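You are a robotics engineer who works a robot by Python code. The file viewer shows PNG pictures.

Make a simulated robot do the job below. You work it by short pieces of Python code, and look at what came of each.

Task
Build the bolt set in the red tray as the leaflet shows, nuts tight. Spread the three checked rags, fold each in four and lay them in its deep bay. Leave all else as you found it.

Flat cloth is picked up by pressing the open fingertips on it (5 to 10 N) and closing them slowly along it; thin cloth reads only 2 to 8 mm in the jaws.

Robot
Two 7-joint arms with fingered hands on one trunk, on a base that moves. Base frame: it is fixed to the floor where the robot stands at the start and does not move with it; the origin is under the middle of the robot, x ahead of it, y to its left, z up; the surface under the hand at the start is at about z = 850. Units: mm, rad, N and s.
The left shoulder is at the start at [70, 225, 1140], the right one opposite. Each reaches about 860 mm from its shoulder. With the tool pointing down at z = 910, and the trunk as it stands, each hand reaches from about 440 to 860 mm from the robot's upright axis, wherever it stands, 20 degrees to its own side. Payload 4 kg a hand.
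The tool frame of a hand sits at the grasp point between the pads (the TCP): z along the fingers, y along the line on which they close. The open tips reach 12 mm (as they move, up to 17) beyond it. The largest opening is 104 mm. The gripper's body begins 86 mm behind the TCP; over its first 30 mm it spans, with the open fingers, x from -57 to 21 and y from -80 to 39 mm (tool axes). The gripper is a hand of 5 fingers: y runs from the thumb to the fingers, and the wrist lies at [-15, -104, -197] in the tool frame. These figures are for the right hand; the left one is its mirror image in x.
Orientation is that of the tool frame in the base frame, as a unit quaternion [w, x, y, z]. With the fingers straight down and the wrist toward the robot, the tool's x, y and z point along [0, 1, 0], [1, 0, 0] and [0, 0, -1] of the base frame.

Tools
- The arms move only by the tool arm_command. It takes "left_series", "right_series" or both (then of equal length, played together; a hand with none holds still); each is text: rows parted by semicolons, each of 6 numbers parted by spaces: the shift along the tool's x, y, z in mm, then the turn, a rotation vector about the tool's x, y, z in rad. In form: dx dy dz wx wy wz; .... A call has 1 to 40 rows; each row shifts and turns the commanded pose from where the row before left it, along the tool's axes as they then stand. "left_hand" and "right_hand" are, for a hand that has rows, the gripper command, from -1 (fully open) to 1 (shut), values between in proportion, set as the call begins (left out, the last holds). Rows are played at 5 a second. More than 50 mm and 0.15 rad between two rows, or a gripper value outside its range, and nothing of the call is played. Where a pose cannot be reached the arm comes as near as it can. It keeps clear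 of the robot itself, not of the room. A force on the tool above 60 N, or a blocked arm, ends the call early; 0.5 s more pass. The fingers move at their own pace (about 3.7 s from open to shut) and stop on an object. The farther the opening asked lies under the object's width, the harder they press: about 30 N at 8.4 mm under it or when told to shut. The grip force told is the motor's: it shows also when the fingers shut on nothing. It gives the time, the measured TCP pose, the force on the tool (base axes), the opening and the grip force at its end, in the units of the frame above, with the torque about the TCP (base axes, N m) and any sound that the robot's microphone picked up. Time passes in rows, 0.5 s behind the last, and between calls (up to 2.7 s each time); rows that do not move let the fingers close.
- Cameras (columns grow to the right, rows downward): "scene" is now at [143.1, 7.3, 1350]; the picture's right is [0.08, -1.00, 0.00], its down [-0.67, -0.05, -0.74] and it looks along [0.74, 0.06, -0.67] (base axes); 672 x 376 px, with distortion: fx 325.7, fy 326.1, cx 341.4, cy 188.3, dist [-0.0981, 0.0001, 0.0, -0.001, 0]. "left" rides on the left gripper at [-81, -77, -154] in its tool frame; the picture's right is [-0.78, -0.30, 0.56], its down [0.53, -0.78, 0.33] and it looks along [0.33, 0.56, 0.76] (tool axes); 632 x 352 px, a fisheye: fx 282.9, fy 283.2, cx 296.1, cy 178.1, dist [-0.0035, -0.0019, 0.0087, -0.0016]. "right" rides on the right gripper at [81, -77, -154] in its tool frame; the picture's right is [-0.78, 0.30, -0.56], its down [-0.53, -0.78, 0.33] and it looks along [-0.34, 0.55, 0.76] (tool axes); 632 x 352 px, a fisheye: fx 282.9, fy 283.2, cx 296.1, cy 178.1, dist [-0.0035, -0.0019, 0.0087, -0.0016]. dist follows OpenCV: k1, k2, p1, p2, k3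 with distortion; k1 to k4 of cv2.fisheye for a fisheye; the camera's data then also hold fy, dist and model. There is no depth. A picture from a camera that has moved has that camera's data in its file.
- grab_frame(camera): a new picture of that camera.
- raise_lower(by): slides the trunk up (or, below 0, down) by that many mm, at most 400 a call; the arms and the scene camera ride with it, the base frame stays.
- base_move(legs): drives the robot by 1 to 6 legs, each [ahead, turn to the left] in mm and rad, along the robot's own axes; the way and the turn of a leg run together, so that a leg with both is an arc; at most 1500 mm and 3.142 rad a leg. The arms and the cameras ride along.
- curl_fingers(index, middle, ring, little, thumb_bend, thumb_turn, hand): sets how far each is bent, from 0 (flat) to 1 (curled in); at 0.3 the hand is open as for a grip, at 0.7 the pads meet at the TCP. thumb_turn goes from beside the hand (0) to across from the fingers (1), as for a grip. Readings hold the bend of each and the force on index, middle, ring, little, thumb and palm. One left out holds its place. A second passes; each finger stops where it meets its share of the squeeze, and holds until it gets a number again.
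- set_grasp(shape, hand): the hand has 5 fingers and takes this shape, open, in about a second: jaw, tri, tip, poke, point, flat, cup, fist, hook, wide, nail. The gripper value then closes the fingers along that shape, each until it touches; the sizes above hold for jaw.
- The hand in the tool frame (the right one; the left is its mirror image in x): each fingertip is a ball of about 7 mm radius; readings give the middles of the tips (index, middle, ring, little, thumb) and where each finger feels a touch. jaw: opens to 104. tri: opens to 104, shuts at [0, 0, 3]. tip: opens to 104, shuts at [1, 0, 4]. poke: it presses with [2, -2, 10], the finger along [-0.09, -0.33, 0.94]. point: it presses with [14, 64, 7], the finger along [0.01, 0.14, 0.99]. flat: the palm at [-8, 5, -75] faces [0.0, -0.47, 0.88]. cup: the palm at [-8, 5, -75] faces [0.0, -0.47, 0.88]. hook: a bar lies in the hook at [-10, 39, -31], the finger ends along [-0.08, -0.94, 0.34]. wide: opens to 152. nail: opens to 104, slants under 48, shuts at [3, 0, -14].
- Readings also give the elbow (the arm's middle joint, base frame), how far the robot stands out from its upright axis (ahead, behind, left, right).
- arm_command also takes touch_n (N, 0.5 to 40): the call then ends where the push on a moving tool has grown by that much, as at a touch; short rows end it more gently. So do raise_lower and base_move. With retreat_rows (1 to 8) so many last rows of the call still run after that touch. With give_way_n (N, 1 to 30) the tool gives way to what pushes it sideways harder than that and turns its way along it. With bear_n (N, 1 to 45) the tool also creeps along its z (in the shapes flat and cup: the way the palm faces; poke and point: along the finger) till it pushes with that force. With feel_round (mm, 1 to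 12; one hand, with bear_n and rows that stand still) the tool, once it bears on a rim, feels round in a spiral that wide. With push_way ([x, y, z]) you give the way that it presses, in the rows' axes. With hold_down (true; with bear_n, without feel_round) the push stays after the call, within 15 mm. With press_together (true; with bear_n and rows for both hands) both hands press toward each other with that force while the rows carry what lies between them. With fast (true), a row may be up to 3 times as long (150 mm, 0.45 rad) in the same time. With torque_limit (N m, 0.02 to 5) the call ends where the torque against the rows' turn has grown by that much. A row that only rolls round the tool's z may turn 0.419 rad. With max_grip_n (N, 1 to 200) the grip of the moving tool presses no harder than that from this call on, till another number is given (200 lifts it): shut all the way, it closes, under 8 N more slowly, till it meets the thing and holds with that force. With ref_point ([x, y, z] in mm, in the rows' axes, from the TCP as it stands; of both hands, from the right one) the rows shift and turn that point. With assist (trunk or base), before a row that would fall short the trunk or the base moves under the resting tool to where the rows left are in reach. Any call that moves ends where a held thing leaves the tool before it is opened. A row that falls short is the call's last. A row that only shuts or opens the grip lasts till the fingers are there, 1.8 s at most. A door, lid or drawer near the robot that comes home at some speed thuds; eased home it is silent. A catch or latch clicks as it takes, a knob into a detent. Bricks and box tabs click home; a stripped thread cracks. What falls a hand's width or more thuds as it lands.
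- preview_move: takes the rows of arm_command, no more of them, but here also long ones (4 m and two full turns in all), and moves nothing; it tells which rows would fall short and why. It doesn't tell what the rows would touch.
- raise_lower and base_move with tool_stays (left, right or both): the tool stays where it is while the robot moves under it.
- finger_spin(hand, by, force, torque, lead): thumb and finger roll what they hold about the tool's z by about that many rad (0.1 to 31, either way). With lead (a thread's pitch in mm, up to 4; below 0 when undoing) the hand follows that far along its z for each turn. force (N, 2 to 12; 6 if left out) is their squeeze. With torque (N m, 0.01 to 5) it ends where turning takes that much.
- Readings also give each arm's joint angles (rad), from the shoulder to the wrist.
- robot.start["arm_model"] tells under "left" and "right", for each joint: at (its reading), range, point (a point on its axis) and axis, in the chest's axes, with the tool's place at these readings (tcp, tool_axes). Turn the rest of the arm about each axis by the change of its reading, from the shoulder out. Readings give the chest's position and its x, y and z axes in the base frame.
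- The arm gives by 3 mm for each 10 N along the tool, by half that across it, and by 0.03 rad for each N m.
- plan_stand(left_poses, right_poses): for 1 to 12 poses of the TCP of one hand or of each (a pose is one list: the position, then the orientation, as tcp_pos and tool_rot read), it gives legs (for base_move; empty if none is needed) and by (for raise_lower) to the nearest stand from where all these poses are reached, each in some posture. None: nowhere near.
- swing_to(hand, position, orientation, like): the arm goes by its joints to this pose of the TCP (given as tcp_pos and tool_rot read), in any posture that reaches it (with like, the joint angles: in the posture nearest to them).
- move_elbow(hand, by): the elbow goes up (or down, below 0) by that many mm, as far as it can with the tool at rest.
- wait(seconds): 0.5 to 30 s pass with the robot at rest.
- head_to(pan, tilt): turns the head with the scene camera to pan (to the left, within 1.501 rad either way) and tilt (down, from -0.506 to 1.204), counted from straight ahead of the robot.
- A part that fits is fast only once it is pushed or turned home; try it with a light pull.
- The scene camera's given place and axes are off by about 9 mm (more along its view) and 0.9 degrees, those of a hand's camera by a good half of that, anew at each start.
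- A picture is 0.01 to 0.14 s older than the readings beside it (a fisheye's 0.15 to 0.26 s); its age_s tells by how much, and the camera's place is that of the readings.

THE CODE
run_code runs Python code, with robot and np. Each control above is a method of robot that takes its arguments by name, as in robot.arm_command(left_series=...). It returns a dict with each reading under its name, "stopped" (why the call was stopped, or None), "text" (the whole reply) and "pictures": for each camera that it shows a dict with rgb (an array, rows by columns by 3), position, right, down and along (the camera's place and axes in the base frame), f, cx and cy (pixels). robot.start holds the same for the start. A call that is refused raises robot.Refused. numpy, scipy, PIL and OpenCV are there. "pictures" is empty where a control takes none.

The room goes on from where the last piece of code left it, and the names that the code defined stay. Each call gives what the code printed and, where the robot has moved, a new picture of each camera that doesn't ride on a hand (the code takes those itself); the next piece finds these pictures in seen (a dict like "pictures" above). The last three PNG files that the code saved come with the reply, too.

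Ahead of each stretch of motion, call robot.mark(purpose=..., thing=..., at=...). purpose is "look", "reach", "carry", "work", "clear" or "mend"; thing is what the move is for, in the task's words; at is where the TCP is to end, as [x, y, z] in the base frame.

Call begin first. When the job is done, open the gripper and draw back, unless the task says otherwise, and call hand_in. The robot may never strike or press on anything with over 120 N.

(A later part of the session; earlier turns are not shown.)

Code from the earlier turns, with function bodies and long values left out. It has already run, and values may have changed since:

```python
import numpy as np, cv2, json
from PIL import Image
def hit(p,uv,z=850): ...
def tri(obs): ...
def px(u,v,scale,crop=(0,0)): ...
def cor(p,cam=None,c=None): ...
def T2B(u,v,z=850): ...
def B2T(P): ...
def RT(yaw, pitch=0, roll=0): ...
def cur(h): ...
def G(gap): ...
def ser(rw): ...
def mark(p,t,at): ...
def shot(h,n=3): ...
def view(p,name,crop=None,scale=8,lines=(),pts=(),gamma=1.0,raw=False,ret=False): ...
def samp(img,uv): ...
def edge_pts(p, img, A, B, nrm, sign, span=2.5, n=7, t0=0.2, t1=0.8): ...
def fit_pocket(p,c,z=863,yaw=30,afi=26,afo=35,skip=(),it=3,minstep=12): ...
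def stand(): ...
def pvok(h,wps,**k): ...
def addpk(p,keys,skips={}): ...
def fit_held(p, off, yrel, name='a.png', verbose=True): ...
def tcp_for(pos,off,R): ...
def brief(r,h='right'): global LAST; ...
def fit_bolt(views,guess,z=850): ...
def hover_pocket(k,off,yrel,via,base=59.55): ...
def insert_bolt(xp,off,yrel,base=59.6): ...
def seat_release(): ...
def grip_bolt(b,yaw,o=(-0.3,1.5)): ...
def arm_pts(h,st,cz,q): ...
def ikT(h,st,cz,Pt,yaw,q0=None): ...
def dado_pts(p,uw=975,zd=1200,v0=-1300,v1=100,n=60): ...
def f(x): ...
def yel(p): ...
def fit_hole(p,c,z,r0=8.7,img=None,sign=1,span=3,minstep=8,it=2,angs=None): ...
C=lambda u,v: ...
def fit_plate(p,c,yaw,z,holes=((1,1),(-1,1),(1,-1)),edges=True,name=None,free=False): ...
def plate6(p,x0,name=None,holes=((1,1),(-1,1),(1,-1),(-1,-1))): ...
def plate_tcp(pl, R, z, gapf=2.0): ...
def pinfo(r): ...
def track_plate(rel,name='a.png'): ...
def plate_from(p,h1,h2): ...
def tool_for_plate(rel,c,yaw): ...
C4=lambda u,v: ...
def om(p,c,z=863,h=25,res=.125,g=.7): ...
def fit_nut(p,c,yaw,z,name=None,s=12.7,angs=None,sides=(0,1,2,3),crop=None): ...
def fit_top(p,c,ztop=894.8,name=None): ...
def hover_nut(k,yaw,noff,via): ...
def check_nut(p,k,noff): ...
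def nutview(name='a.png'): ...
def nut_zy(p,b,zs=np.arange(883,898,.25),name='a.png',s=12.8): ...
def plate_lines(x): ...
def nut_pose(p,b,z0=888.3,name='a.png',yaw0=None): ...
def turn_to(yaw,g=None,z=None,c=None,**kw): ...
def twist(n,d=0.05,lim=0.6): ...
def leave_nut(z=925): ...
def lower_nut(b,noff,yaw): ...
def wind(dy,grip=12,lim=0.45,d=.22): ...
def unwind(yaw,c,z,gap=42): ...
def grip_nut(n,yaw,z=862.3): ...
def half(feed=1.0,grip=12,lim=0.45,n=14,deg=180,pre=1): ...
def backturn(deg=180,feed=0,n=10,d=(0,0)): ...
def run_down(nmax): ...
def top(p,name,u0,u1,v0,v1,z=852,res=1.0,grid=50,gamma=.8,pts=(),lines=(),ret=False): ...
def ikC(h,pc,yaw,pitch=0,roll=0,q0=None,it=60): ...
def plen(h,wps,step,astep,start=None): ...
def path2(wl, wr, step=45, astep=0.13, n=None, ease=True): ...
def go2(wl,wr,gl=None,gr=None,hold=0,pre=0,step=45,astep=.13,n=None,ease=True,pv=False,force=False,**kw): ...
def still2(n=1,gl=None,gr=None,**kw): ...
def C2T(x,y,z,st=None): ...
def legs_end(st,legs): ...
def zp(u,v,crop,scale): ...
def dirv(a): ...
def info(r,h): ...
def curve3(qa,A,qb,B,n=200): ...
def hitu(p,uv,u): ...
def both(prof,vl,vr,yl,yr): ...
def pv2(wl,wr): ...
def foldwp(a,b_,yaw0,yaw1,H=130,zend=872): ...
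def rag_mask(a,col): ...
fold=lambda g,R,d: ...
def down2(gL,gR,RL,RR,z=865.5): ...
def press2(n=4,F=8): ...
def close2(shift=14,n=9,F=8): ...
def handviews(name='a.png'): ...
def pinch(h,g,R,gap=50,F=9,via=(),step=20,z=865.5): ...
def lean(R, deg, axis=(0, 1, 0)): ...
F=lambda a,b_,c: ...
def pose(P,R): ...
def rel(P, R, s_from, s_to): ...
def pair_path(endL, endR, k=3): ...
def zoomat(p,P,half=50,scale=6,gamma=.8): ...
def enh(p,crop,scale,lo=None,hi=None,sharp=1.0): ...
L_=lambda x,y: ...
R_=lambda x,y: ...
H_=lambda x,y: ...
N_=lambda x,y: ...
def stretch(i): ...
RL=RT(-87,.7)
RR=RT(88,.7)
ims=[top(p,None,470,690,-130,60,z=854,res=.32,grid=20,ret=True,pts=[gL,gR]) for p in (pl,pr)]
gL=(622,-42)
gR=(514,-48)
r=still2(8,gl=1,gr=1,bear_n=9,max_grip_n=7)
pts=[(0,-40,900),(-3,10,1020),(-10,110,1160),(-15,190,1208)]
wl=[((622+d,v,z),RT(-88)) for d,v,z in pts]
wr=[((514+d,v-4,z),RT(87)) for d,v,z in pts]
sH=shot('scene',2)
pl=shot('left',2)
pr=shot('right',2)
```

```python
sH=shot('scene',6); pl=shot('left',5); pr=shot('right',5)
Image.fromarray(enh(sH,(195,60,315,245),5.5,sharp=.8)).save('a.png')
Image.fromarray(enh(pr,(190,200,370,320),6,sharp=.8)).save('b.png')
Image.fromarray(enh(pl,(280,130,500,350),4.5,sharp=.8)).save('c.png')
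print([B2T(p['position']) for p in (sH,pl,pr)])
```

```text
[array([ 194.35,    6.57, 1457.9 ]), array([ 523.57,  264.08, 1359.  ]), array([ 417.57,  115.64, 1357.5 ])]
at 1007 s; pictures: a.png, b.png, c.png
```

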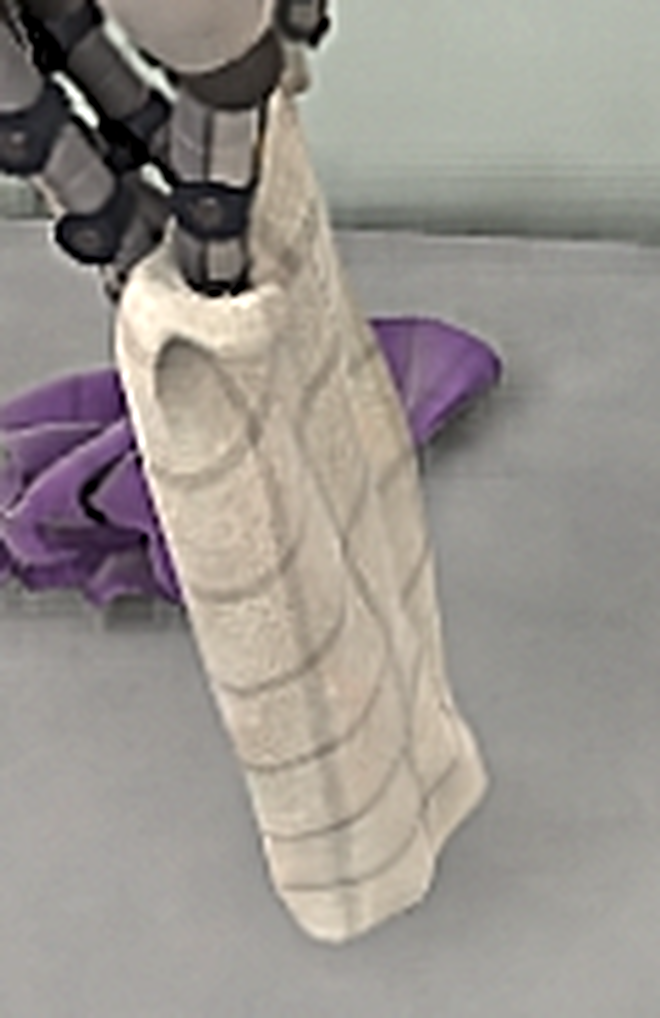

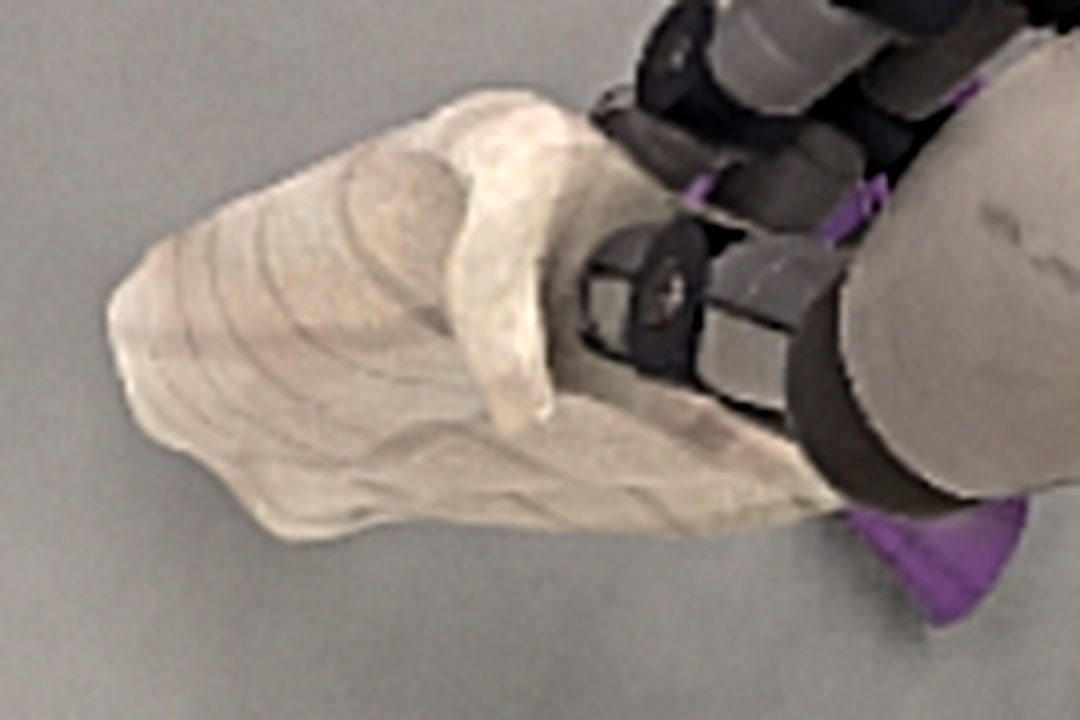

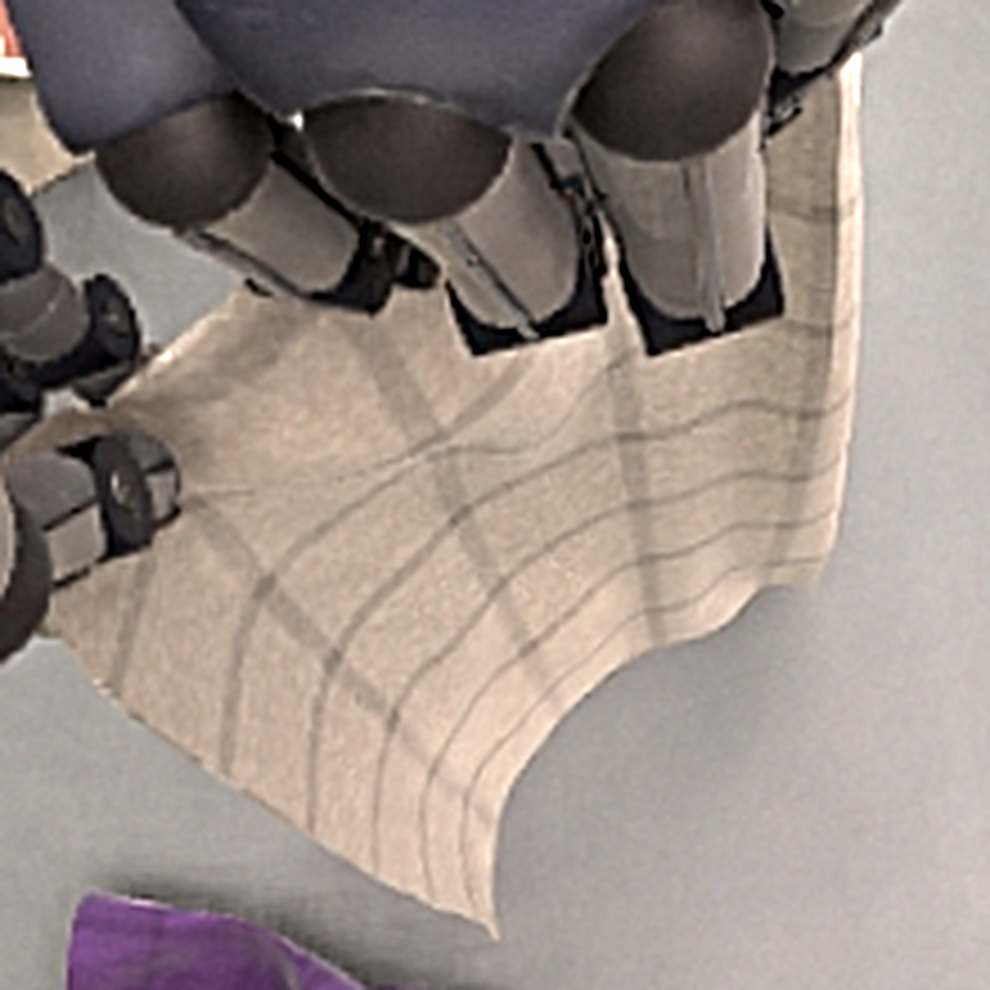

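```python
Hh=lambda x,y:(cor(sH),px(x,y,5.5,(195,60))); Rr=lambda x,y:(cor(pr),px(x,y,6,(190,200))); Ll=lambda x,y:(cor(pl),px(x,y,4.5,(280,130)))
for nm,o in [('fold',[Hh(330,940),Rr(112,310),Ll(820,575)]),('l3',[Hh(350,938),Rr(118,355)]),('l2',[Hh(432,850),Rr(215,472)]),('bulge',[Hh(487,780),Rr(310,542)])]:
    X,e=tri(o); print(nm,B2T(X).round(0),np.abs(e).max())
for z in (895,910):
    print('top layer edge',z,[B2T(hit(*Ll(*q),z)).round(0)[:2].tolist() for q in [(820,575),(775,585),(720,630),(662,648),(560,725),(500,820),(497,938)]])
    print('head edge',z,[B2T(hit(*Hh(*q),z)).round(0)[:2].tolist() for q in [(280,905),(330,940),(420,900),(432,850),(487,790),(470,730),(450,705)]])
    print('right edge',z,[B2T(hit(*Rr(*q),z)).round(0)[:2].tolist() for q in [(150,250),(110,310),(140,425),(215,472),(280,538),(340,538),(400,520)]])
```

```text
fold [515. 224. 873.] 2.4
l3 [517. 210. 881.] 2.7
l2 [555. 189. 885.] 2.1
bulge [593. 179. 878.] 0.7
top layer edge 895 [[513.0, 231.0], [529.0, 226.0], [554.0, 231.0], [576.0, 227.0], [621.0, 237.0], [655.0, 261.0], [671.0, 303.0]]
head edge 895 [[518.0, 239.0], [506.0, 217.0], [525.0, 188.0], [547.0, 189.0], [576.0, 174.0], [603.0, 186.0], [615.0, 197.0]]
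right edge 895 [[513.0, 235.0], [509.0, 214.0], [529.0, 188.0], [554.0, 184.0], [578.0, 173.0], [595.0, 180.0], [611.0, 191.0]]
top layer edge 910 [[514.0, 232.0], [529.0, 227.0], [553.0, 232.0], [574.0, 229.0], [618.0, 238.0], [650.0, 261.0], [666.0, 302.0]]
head edge 910 [[509.0, 232.0], [497.0, 211.0], [516.0, 183.0], [537.0, 184.0], [565.0, 169.0], [592.0, 181.0], [603.0, 192.0]]
right edge 910 [[510.0, 231.0], [506.0, 211.0], [525.0, 185.0], [549.0, 182.0], [573.0, 171.0], [589.0, 178.0], [605.0, 189.0]]
at 1007 s; pictures: none, as the robot has not moved
```

```python
go2([((607,184,1167),RT(-88))],[((499,180,1165),RT(87))],step=14)
r=brief(robot.base_move(legs=[[-85,0]]),'both'); print(stand())
sH=shot('scene',4); pl=shot('left',3); pr=shot('right',3)
Image.fromarray(enh(sH,(195,80,335,265),5.5,sharp=.8)).save('a.png')
Image.fromarray(enh(pr,(190,200,370,320),6,sharp=.8)).save('b.png')
Image.fromarray(enh(pl,(280,130,500,350),4.5,sharp=.8)).save('c.png')
```

```text
t 1008.7 | l T[ 606.6  184.1 1166.5] y-87.6 F[-1.3 -0.5  1.3] gap 0.0 gf 19.9 | r T[ 499.6  179.  1164.8] y87.2 F[0.4 3.4 1.7] gap 0.0 gf 19.9 left joints allow a turn about the tool's z of: [1.92, -1.745] right joints allow a turn about the tool's z of: [1.047, -1.222]
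t 1010.4 | l T[ 522.5  183.3 1166.3] y-87.8 F[-1.3 -0.9  1.3] gap 0.0 gf 20.3 | r T[ 415.   178.8 1164.8] y87.2 F[1.  2.1 0.9] gap 0.0 gf 20.1
(np.float64(-22.3863976945899), np.float64(-3.1335599977757163), np.float64(0.0049059363482246154))
at 1011 s; pictures: scene, a.png, b.png, c.png
```

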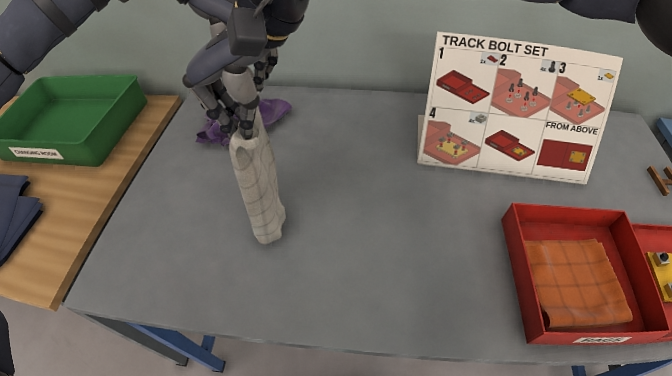

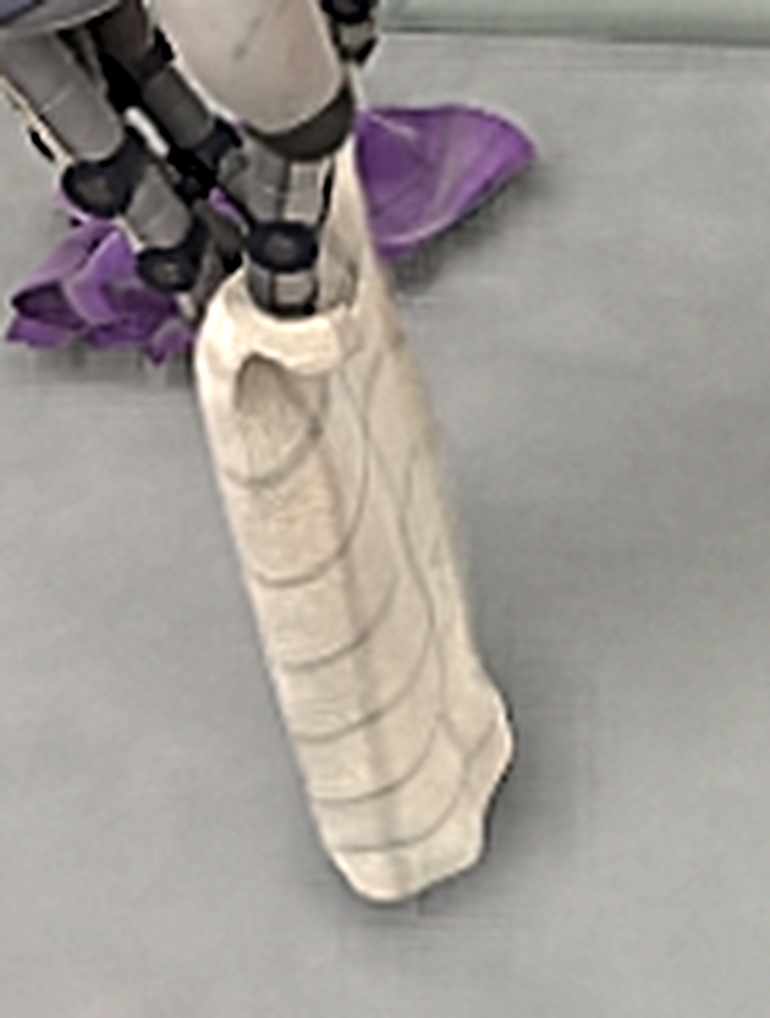

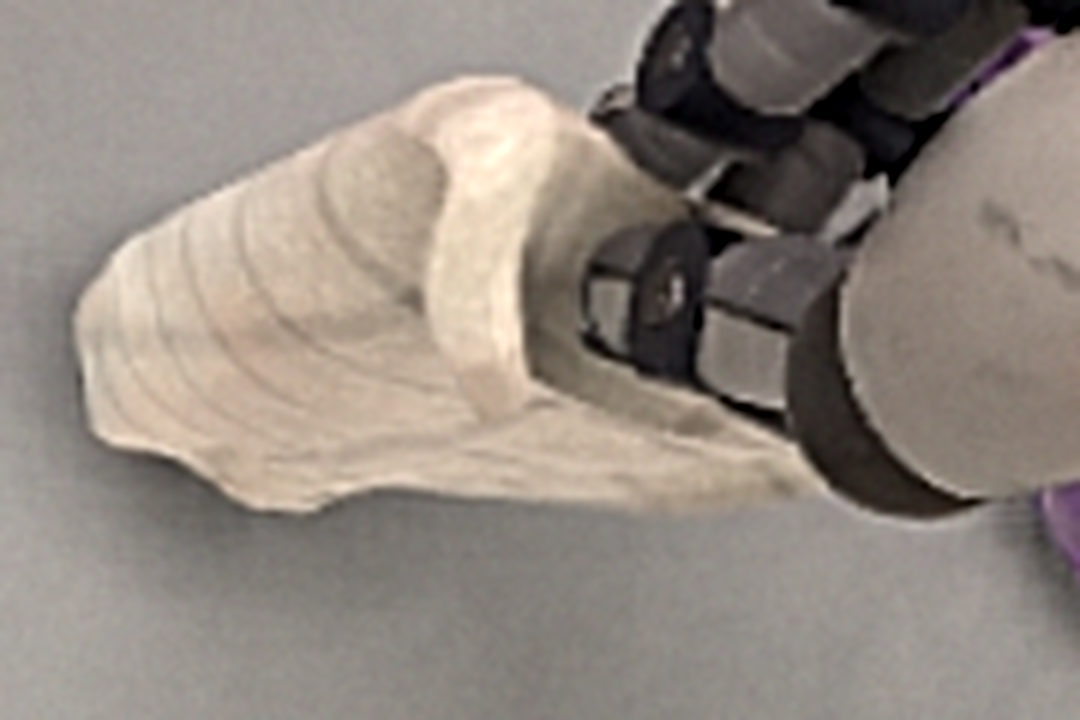

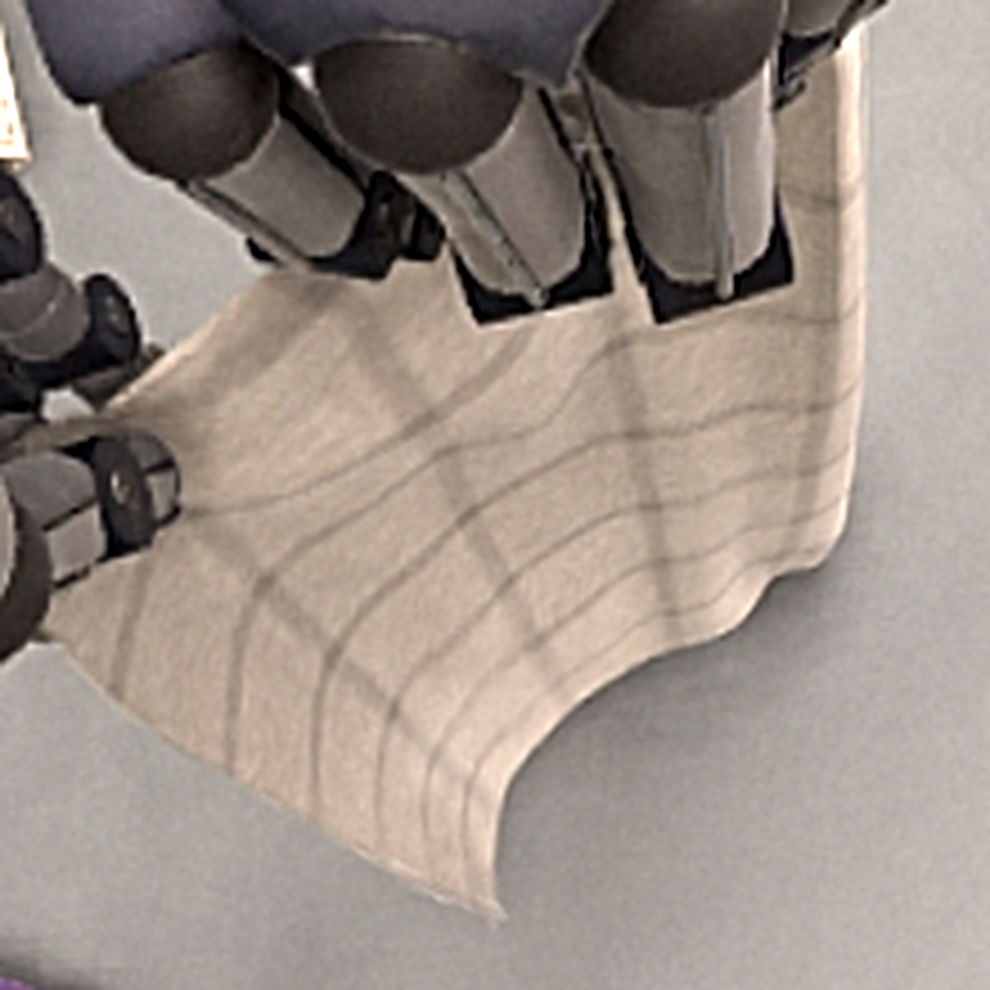

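```python
mark('look','white rag',(510,120,1180))
go2([((512,120,1182),RT(-112))],[((424,182,1182),RT(60))],step=14,astep=.08,hold=3)
sH=shot('scene',4); pl=shot('left',3); pr=shot('right',3)
Image.fromarray(enh(sH,(200,60,370,265),5,sharp=.8)).save('a.png')
Image.fromarray(np.vstack([view(pl,None,None,1.5,gamma=.8,ret=True),view(pr,None,None,1.5,gamma=.8,ret=True)])).save('b.png')
```

```text
t 1013.2 | l T[ 510.6  120.2 1182.7] y-112.0 F[-0.7  0.6  2.2] gap 0.0 gf 19.7 | r T[ 423.4  182.3 1182.8] y60.0 F[0.5 2.4 0.6] gap 0.0 gf 20.1 left joints allow a turn about the tool's z of: [1.571, -1.396] right joints allow a turn about the tool's z of: [0.524, -1.222]
at 1013 s; pictures: scene, a.png, b.png
```

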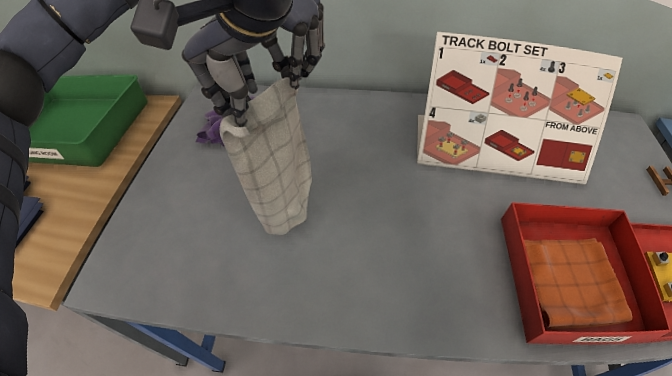

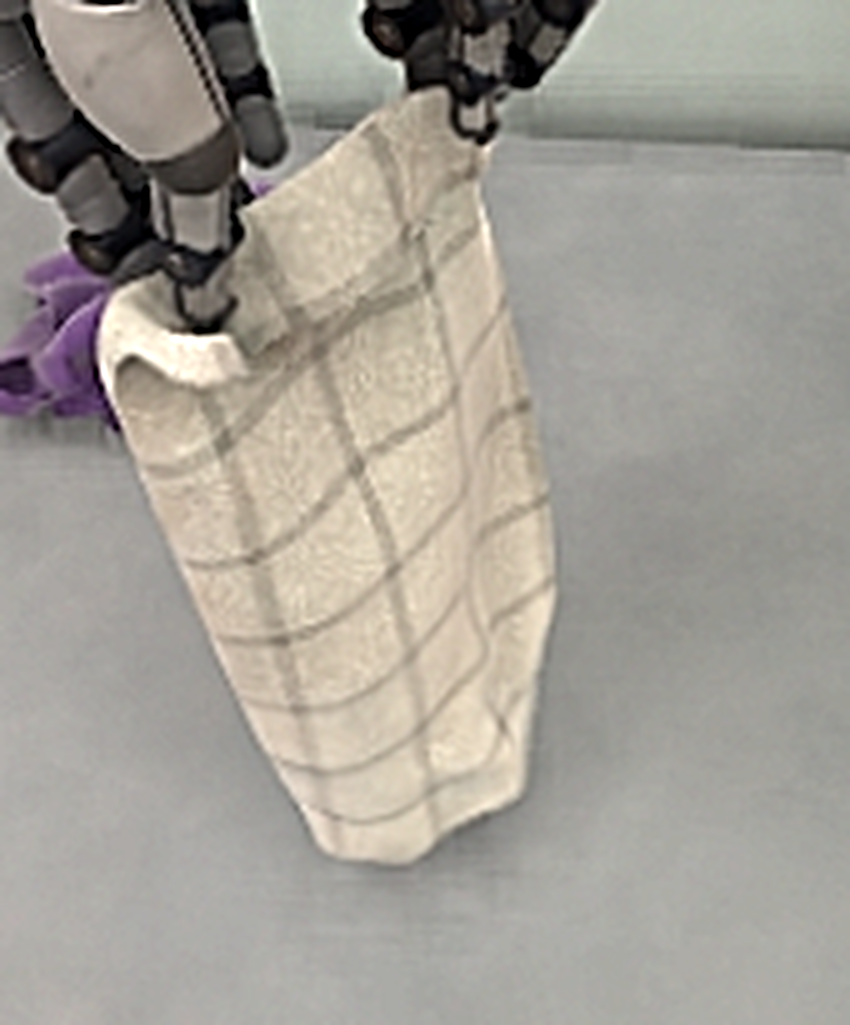

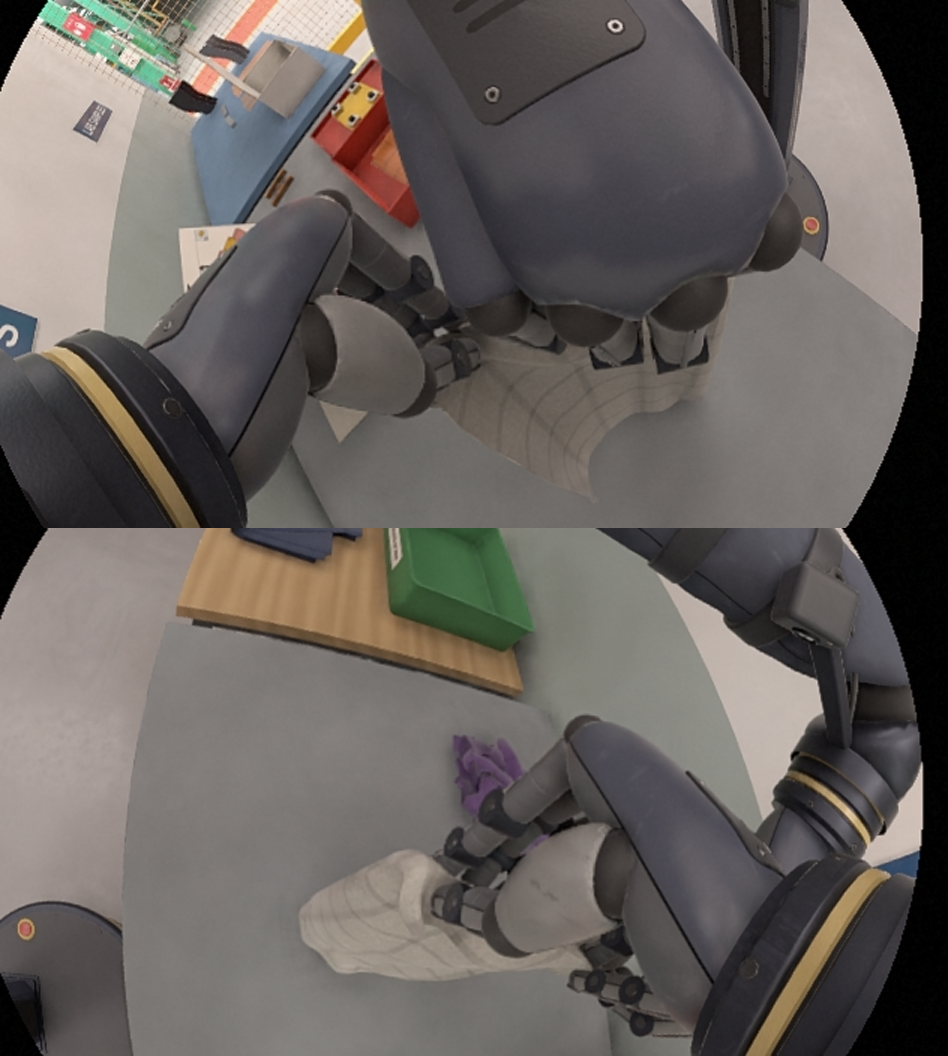

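```python
mark('mend','white rag',(512,120,1215))
def shake(ds,hold=4):
    a={}
    for h in ('left','right'):
        R=cur(h)[1]; rw=[np.r_[R.T@(T2B(*d)-T2B(0,0,0)),0,0,0] for d in ds]+[np.zeros(6)]*hold
        a[h+'_series']=ser(rw)
    tx=robot.preview_move(**a)['text']; assert 'every row is in reach' in tx,tx
    return brief(robot.arm_command(**a,fast=True),'both')
shake([(0,0,35),(70,-15,0),(0,0,0),(-70,15,0),(70,-15,0),(0,0,0),(-70,15,0)],hold=7)
sH=shot('scene',3); pl=shot('left',2); pr=shot('right',2)
Image.fromarray(enh(sH,(200,40,370,245),5,sharp=.8)).save('a.png')
Image.fromarray(np.vstack([view(pl,None,None,1.5,gamma=.8,ret=True),view(pr,None,None,1.5,gamma=.8,ret=True)])).save('b.png')
```

```text
t 1017.1 | l T[ 510.7  120.3 1217. ] y-112.0 F[-0.7  0.4  0.6] gap 0.0 gf 20.0 | r T[ 423.1  181.8 1217.4] y60.0 F[0.9 2.7 0.9] gap 0.0 gf 19.9 left joints allow a turn about the tool's z of: [0.873, -1.396] right joints allow a turn about the tool's z of: [0.698, -1.222]
at 1017 s; pictures: scene, a.png, b.png
```

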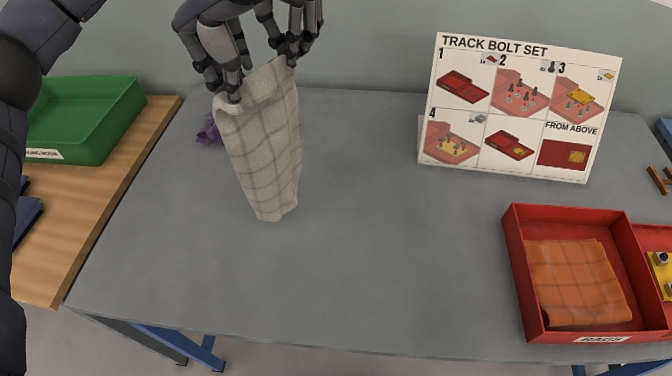

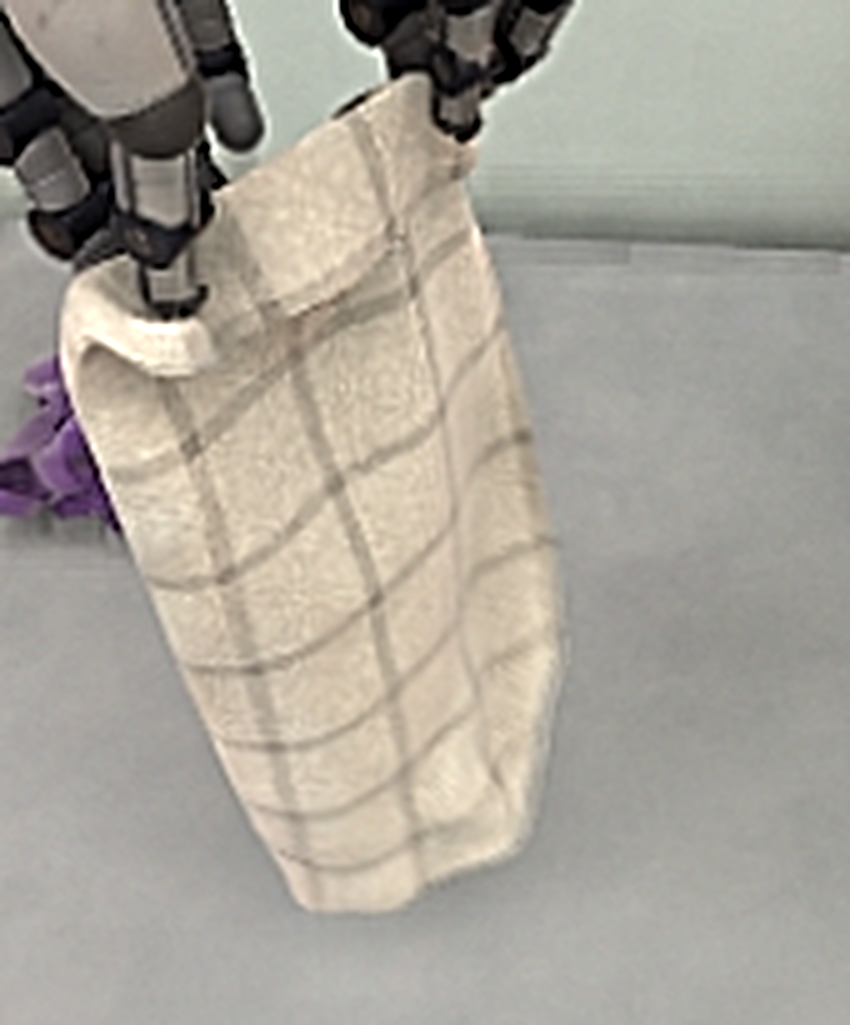

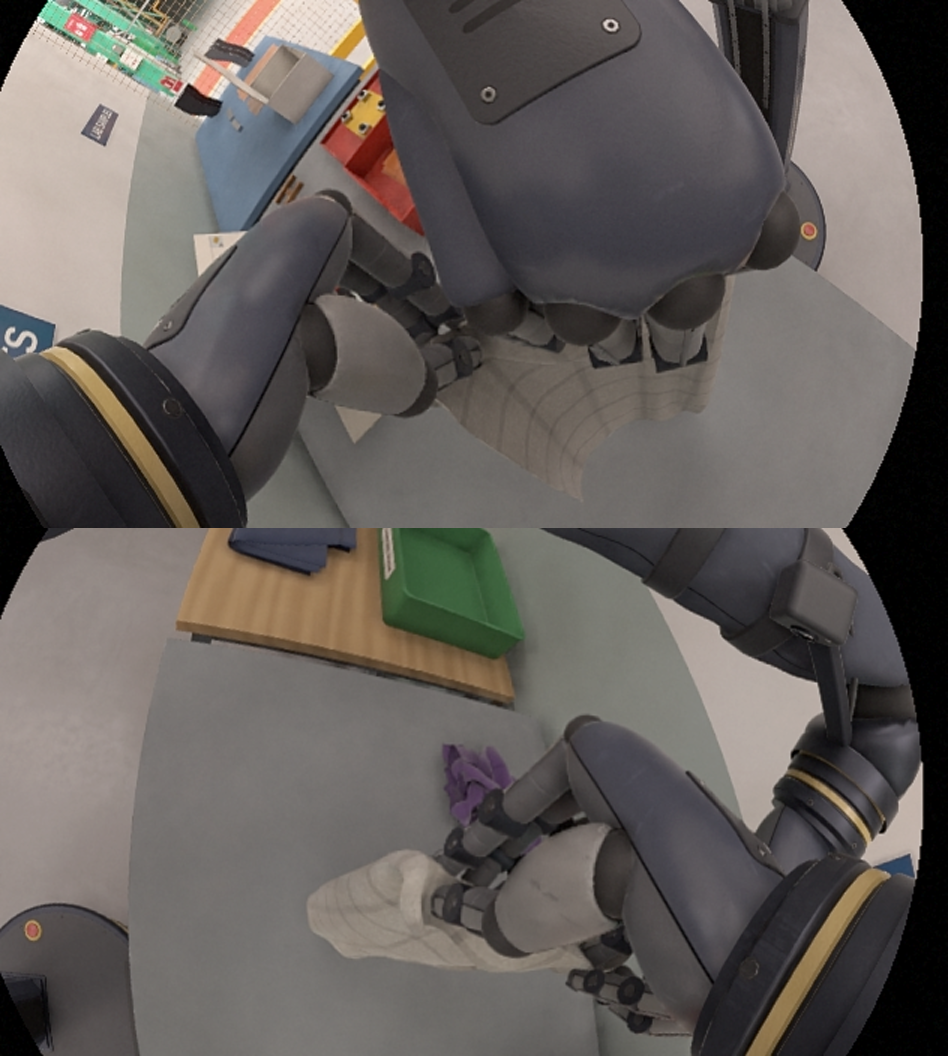

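```python
fr=[shot('scene',1) for i in range(10)]
print([np.abs(fr[i]['rgb'][150:230,245:310].astype(float)-fr[-1]['rgb'][150:230,245:310]).mean().round(2) for i in range(10)])
sH=shot('scene',14); pr=shot('right',10); pl=shot('left',10)
Image.fromarray(enh(sH,(255,150,320,232),12,sharp=.6)).save('a.png')
Image.fromarray(enh(pr,(195,245,365,310),7,sharp=.8)).save('b.png')
Image.fromarray(enh(pl,(300,220,490,345),6,sharp=.8)).save('c.png')
```

```text
[np.float64(3.54), np.float64(3.12), np.float64(2.43), np.float64(1.98), np.float64(1.73), np.float64(1.71), np.float64(1.39), np.float64(1.21), np.float64(1.08), np.float64(0.0)]
at 1020 s; pictures: a.png, b.png, c.png
```

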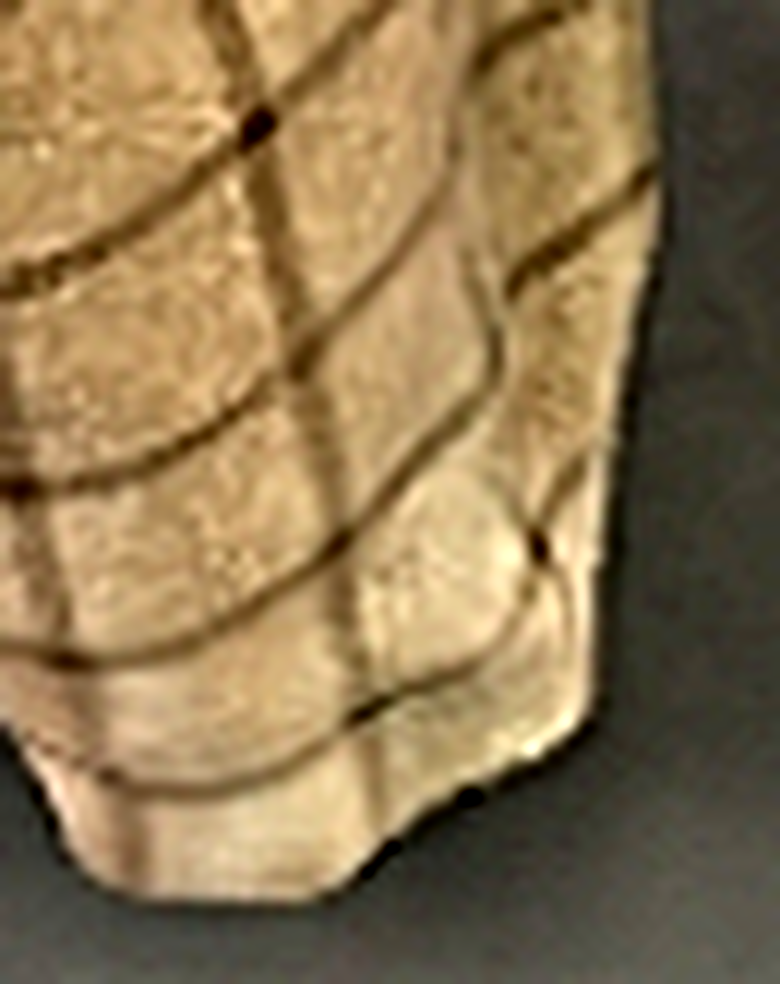

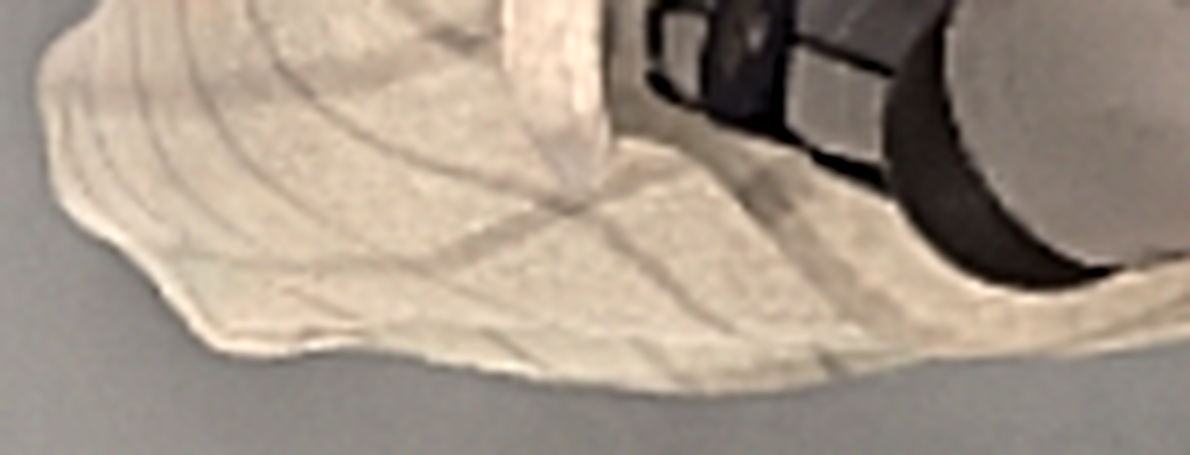

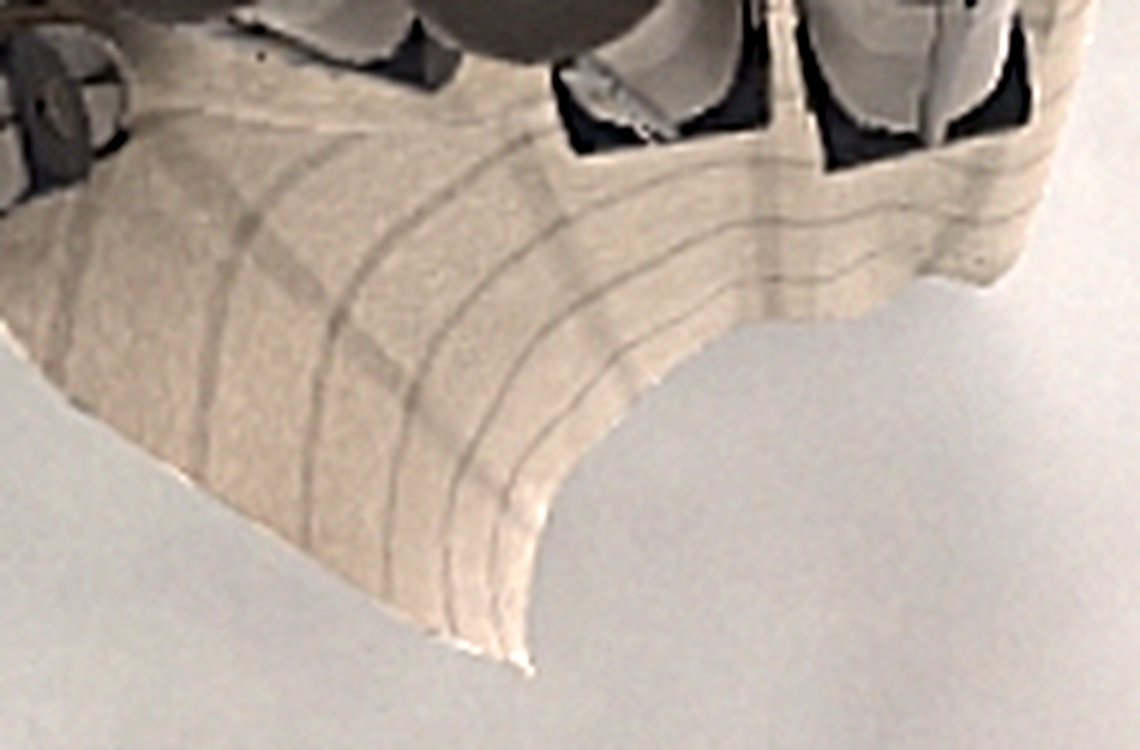

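```python
mark('mend','white rag',(552,-105,874))
pts=[(205,1200),(185,1165),(40,1025),(-75,905),(-103,875)]
wl=[((553,v,z),RT(-88)) for v,z in pts]; wr=[((445,v-4,z),RT(y)) for (v,z),y in zip(pts,(85,86,86,84,83))]
go2(wl[:1],wr[:1],step=20,astep=.09,hold=2)
go2(wl[1:],wr[1:],step=26)
sH=shot('scene',4); top(sH,'a.png',360,680,-200,280,z=852,res=.48,grid=50)
pl=shot('left',3); pr=shot('right',3)
Image.fromarray(np.vstack([view(pl,None,None,1.5,gamma=.8,ret=True),view(pr,None,None,1.5,gamma=.8,ret=True)])).save('b.png')
```

```text
t 1022.1 | l T[ 553.4  204.5 1201. ] y-88.0 F[-1.8 -1.7  0.4] gap 0.0 gf 19.4 | r T[ 445.4  201.4 1200. ] y84.9 F[1.9 2.9 1.4] gap 0.0 gf 20.2 left joints allow a turn about the tool's z of: [0.698, -1.745] right joints allow a turn about the tool's z of: [0.873, -0.873]
t 1026.4 | l T[ 553.9 -104.   875.4] y-88.0 F[-0.2 -0.1  2.6] gap 0.0 gf 19.7 | r T[ 447.2 -108.3  875.7] y83.2 F[1.1 3.4 1.7] gap 0.0 gf 19.6 left joints allow a turn about the tool's z of: [0.349, -0.349] right joints allow a turn about the tool's z of: [0.0, -1.571]
at 1027 s; pictures: scene, a.png, b.png
```

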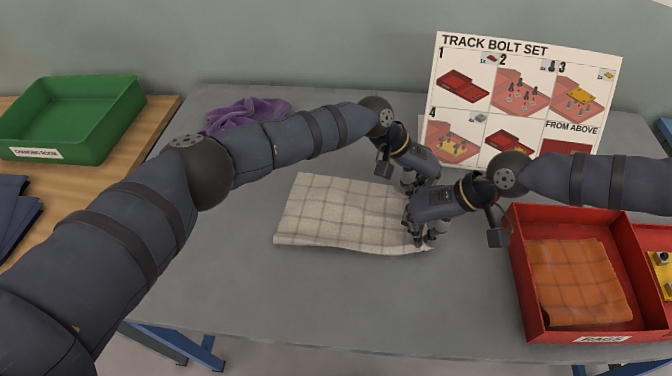

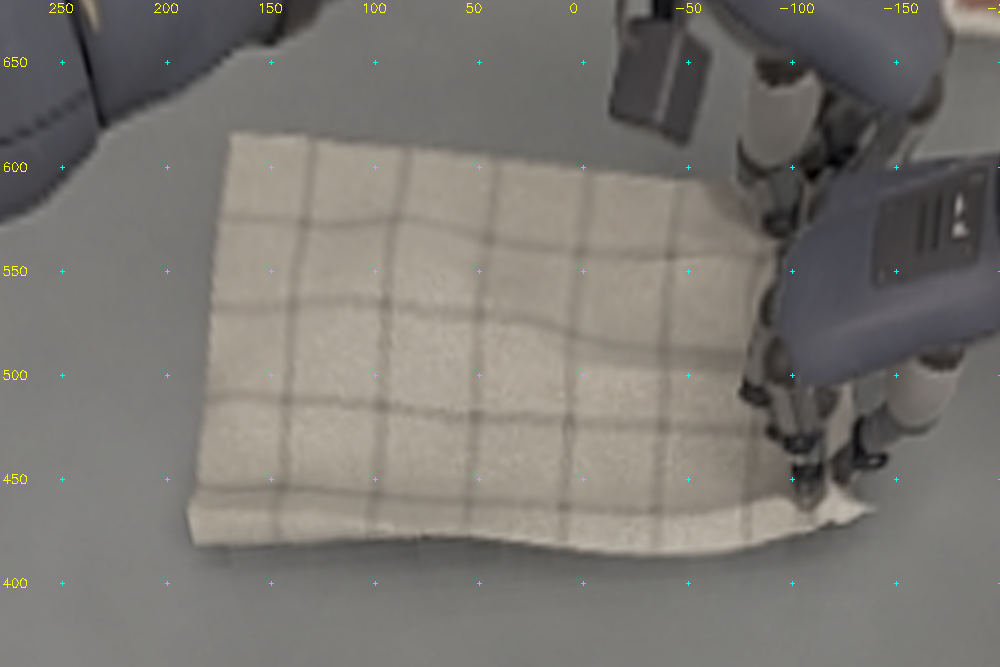

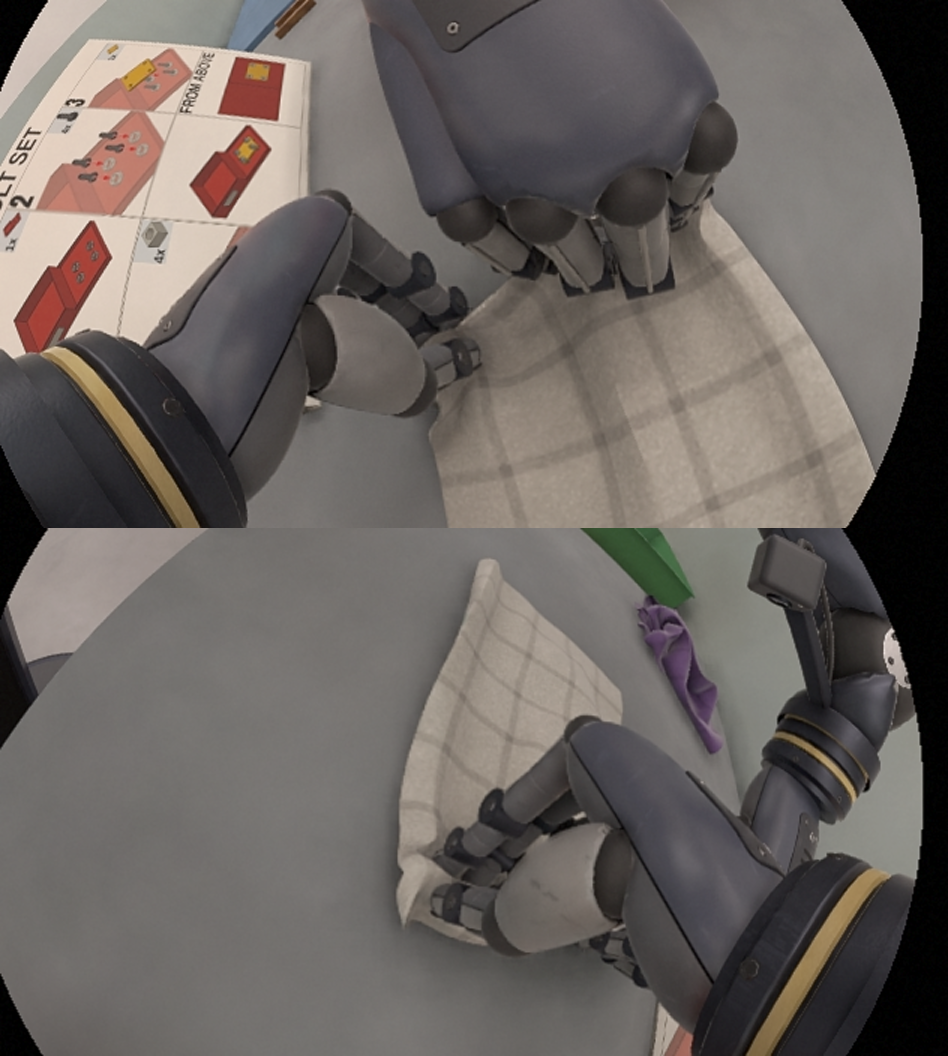

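```python
mark('clear','white rag',(553,-128,915))
wl=[((553,-112,869),RT(-88)),((553,-128,870),RT(-88)),((553,-130,915),RT(-88))]
wr=[((446,-116,869),RT(82)),((446,-132,870),RT(80)),((446,-134,915),RT(78))]
go2(wl[:2],wr[:2],gl=G(46),gr=G(46),n=5,ease=False)
go2(wl[2:],wr[2:],step=16)
pl=shot('left',3); pr=shot('right',3)
Image.fromarray(np.vstack([view(pl,None,None,1.5,gamma=.8,ret=True),view(pr,None,None,1.5,gamma=.8,ret=True)])).save('b.png')
```

```text
t 1028.5 | l T[ 552.9 -128.1  869.3] y-88.0 F[-0.6  1.   1.1] gap 45.7 gf 0.1 | r T[ 446.2 -131.6  870.8] y80.0 F[-0.5  2.5  0.2] gap 45.9 gf 0.1 left joints allow a turn about the tool's z of: [0.175, -0.349] right joints allow a turn about the tool's z of: [0.0, -1.571]
t 1029.8 | l T[ 553.6 -129.7  915.1] y-88.0 F[0.1 0.5 0.5] gap 45.7 gf 0.0 | r T[ 445.5 -134.2  914.5] y78.0 F[ 0.3  1.8 -0.5] gap 45.7 gf 0.0 left joints allow a turn about the tool's z of: [0.349, -1.745] right joints allow a turn about the tool's z of: [0.0, -1.571]
at 1030 s; pictures: scene, b.png
```

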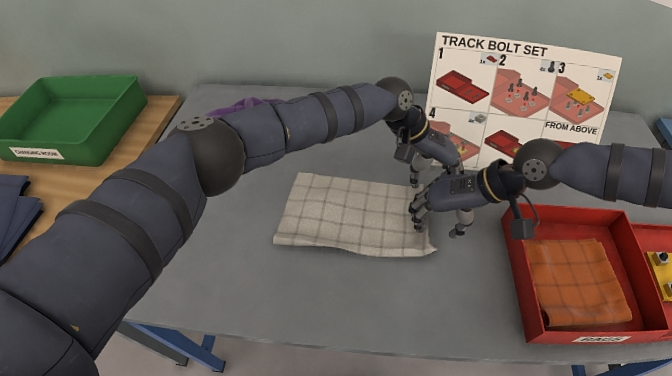

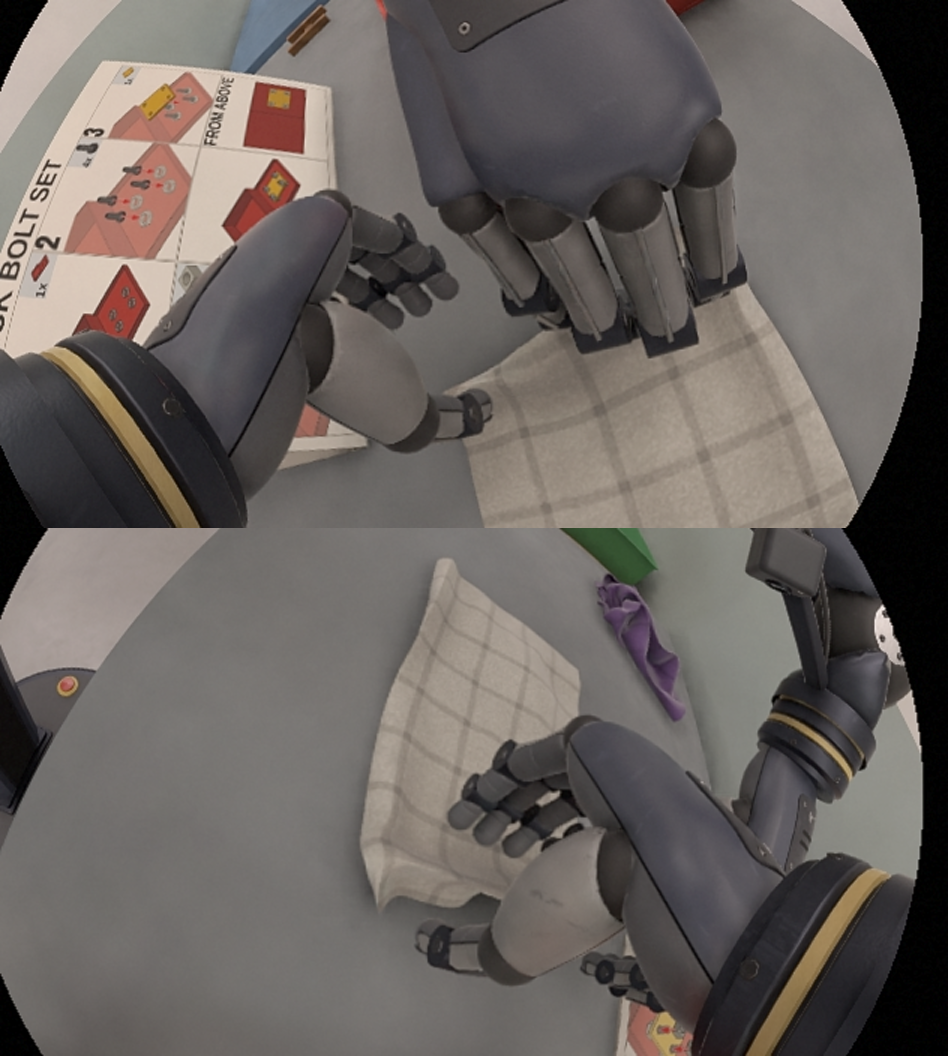

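```python
mark('mend','white rag',(596,135,865))
go2([((585,20,935),RT(-88)),((596,135,920),RT(-92))],[((480,-150,925),RT(72)),((545,-150,925),RT(70))],step=30)
sH=shot('scene',8); pl=shot('left',5); pr=shot('right',5)
top(sH,'a.png',380,660,-220,230,z=853,res=.42,grid=25)
top(pr,'b.png',380,660,-220,100,z=853,res=.36,grid=25)
top(pl,'c.png',380,660,-100,230,z=853,res=.36,grid=25)
print([B2T(p['position']) for p in (sH,pl,pr)])
```

```text
t 1032.5 | l T[595.6 135.  920.2] y-92.1 F[-0.6 -0.2 -0.3] gap 45.7 gf 0.1 | r T[ 545.2 -150.1  924.3] y70.0 F[-0.2  0.5  0.3] gap 45.7 gf 0.0 left joints allow a turn about the tool's z of: [0.524, -3.665] right joints allow a turn about the tool's z of: [0.175, -2.269]
[array([ 109.2 ,    5.68, 1458.4 ]), array([ 517.48,  215.85, 1073.8 ]), array([ 442.99, -196.57, 1078.9 ])]
at 1032 s; pictures: scene, a.png, b.png, c.png
```

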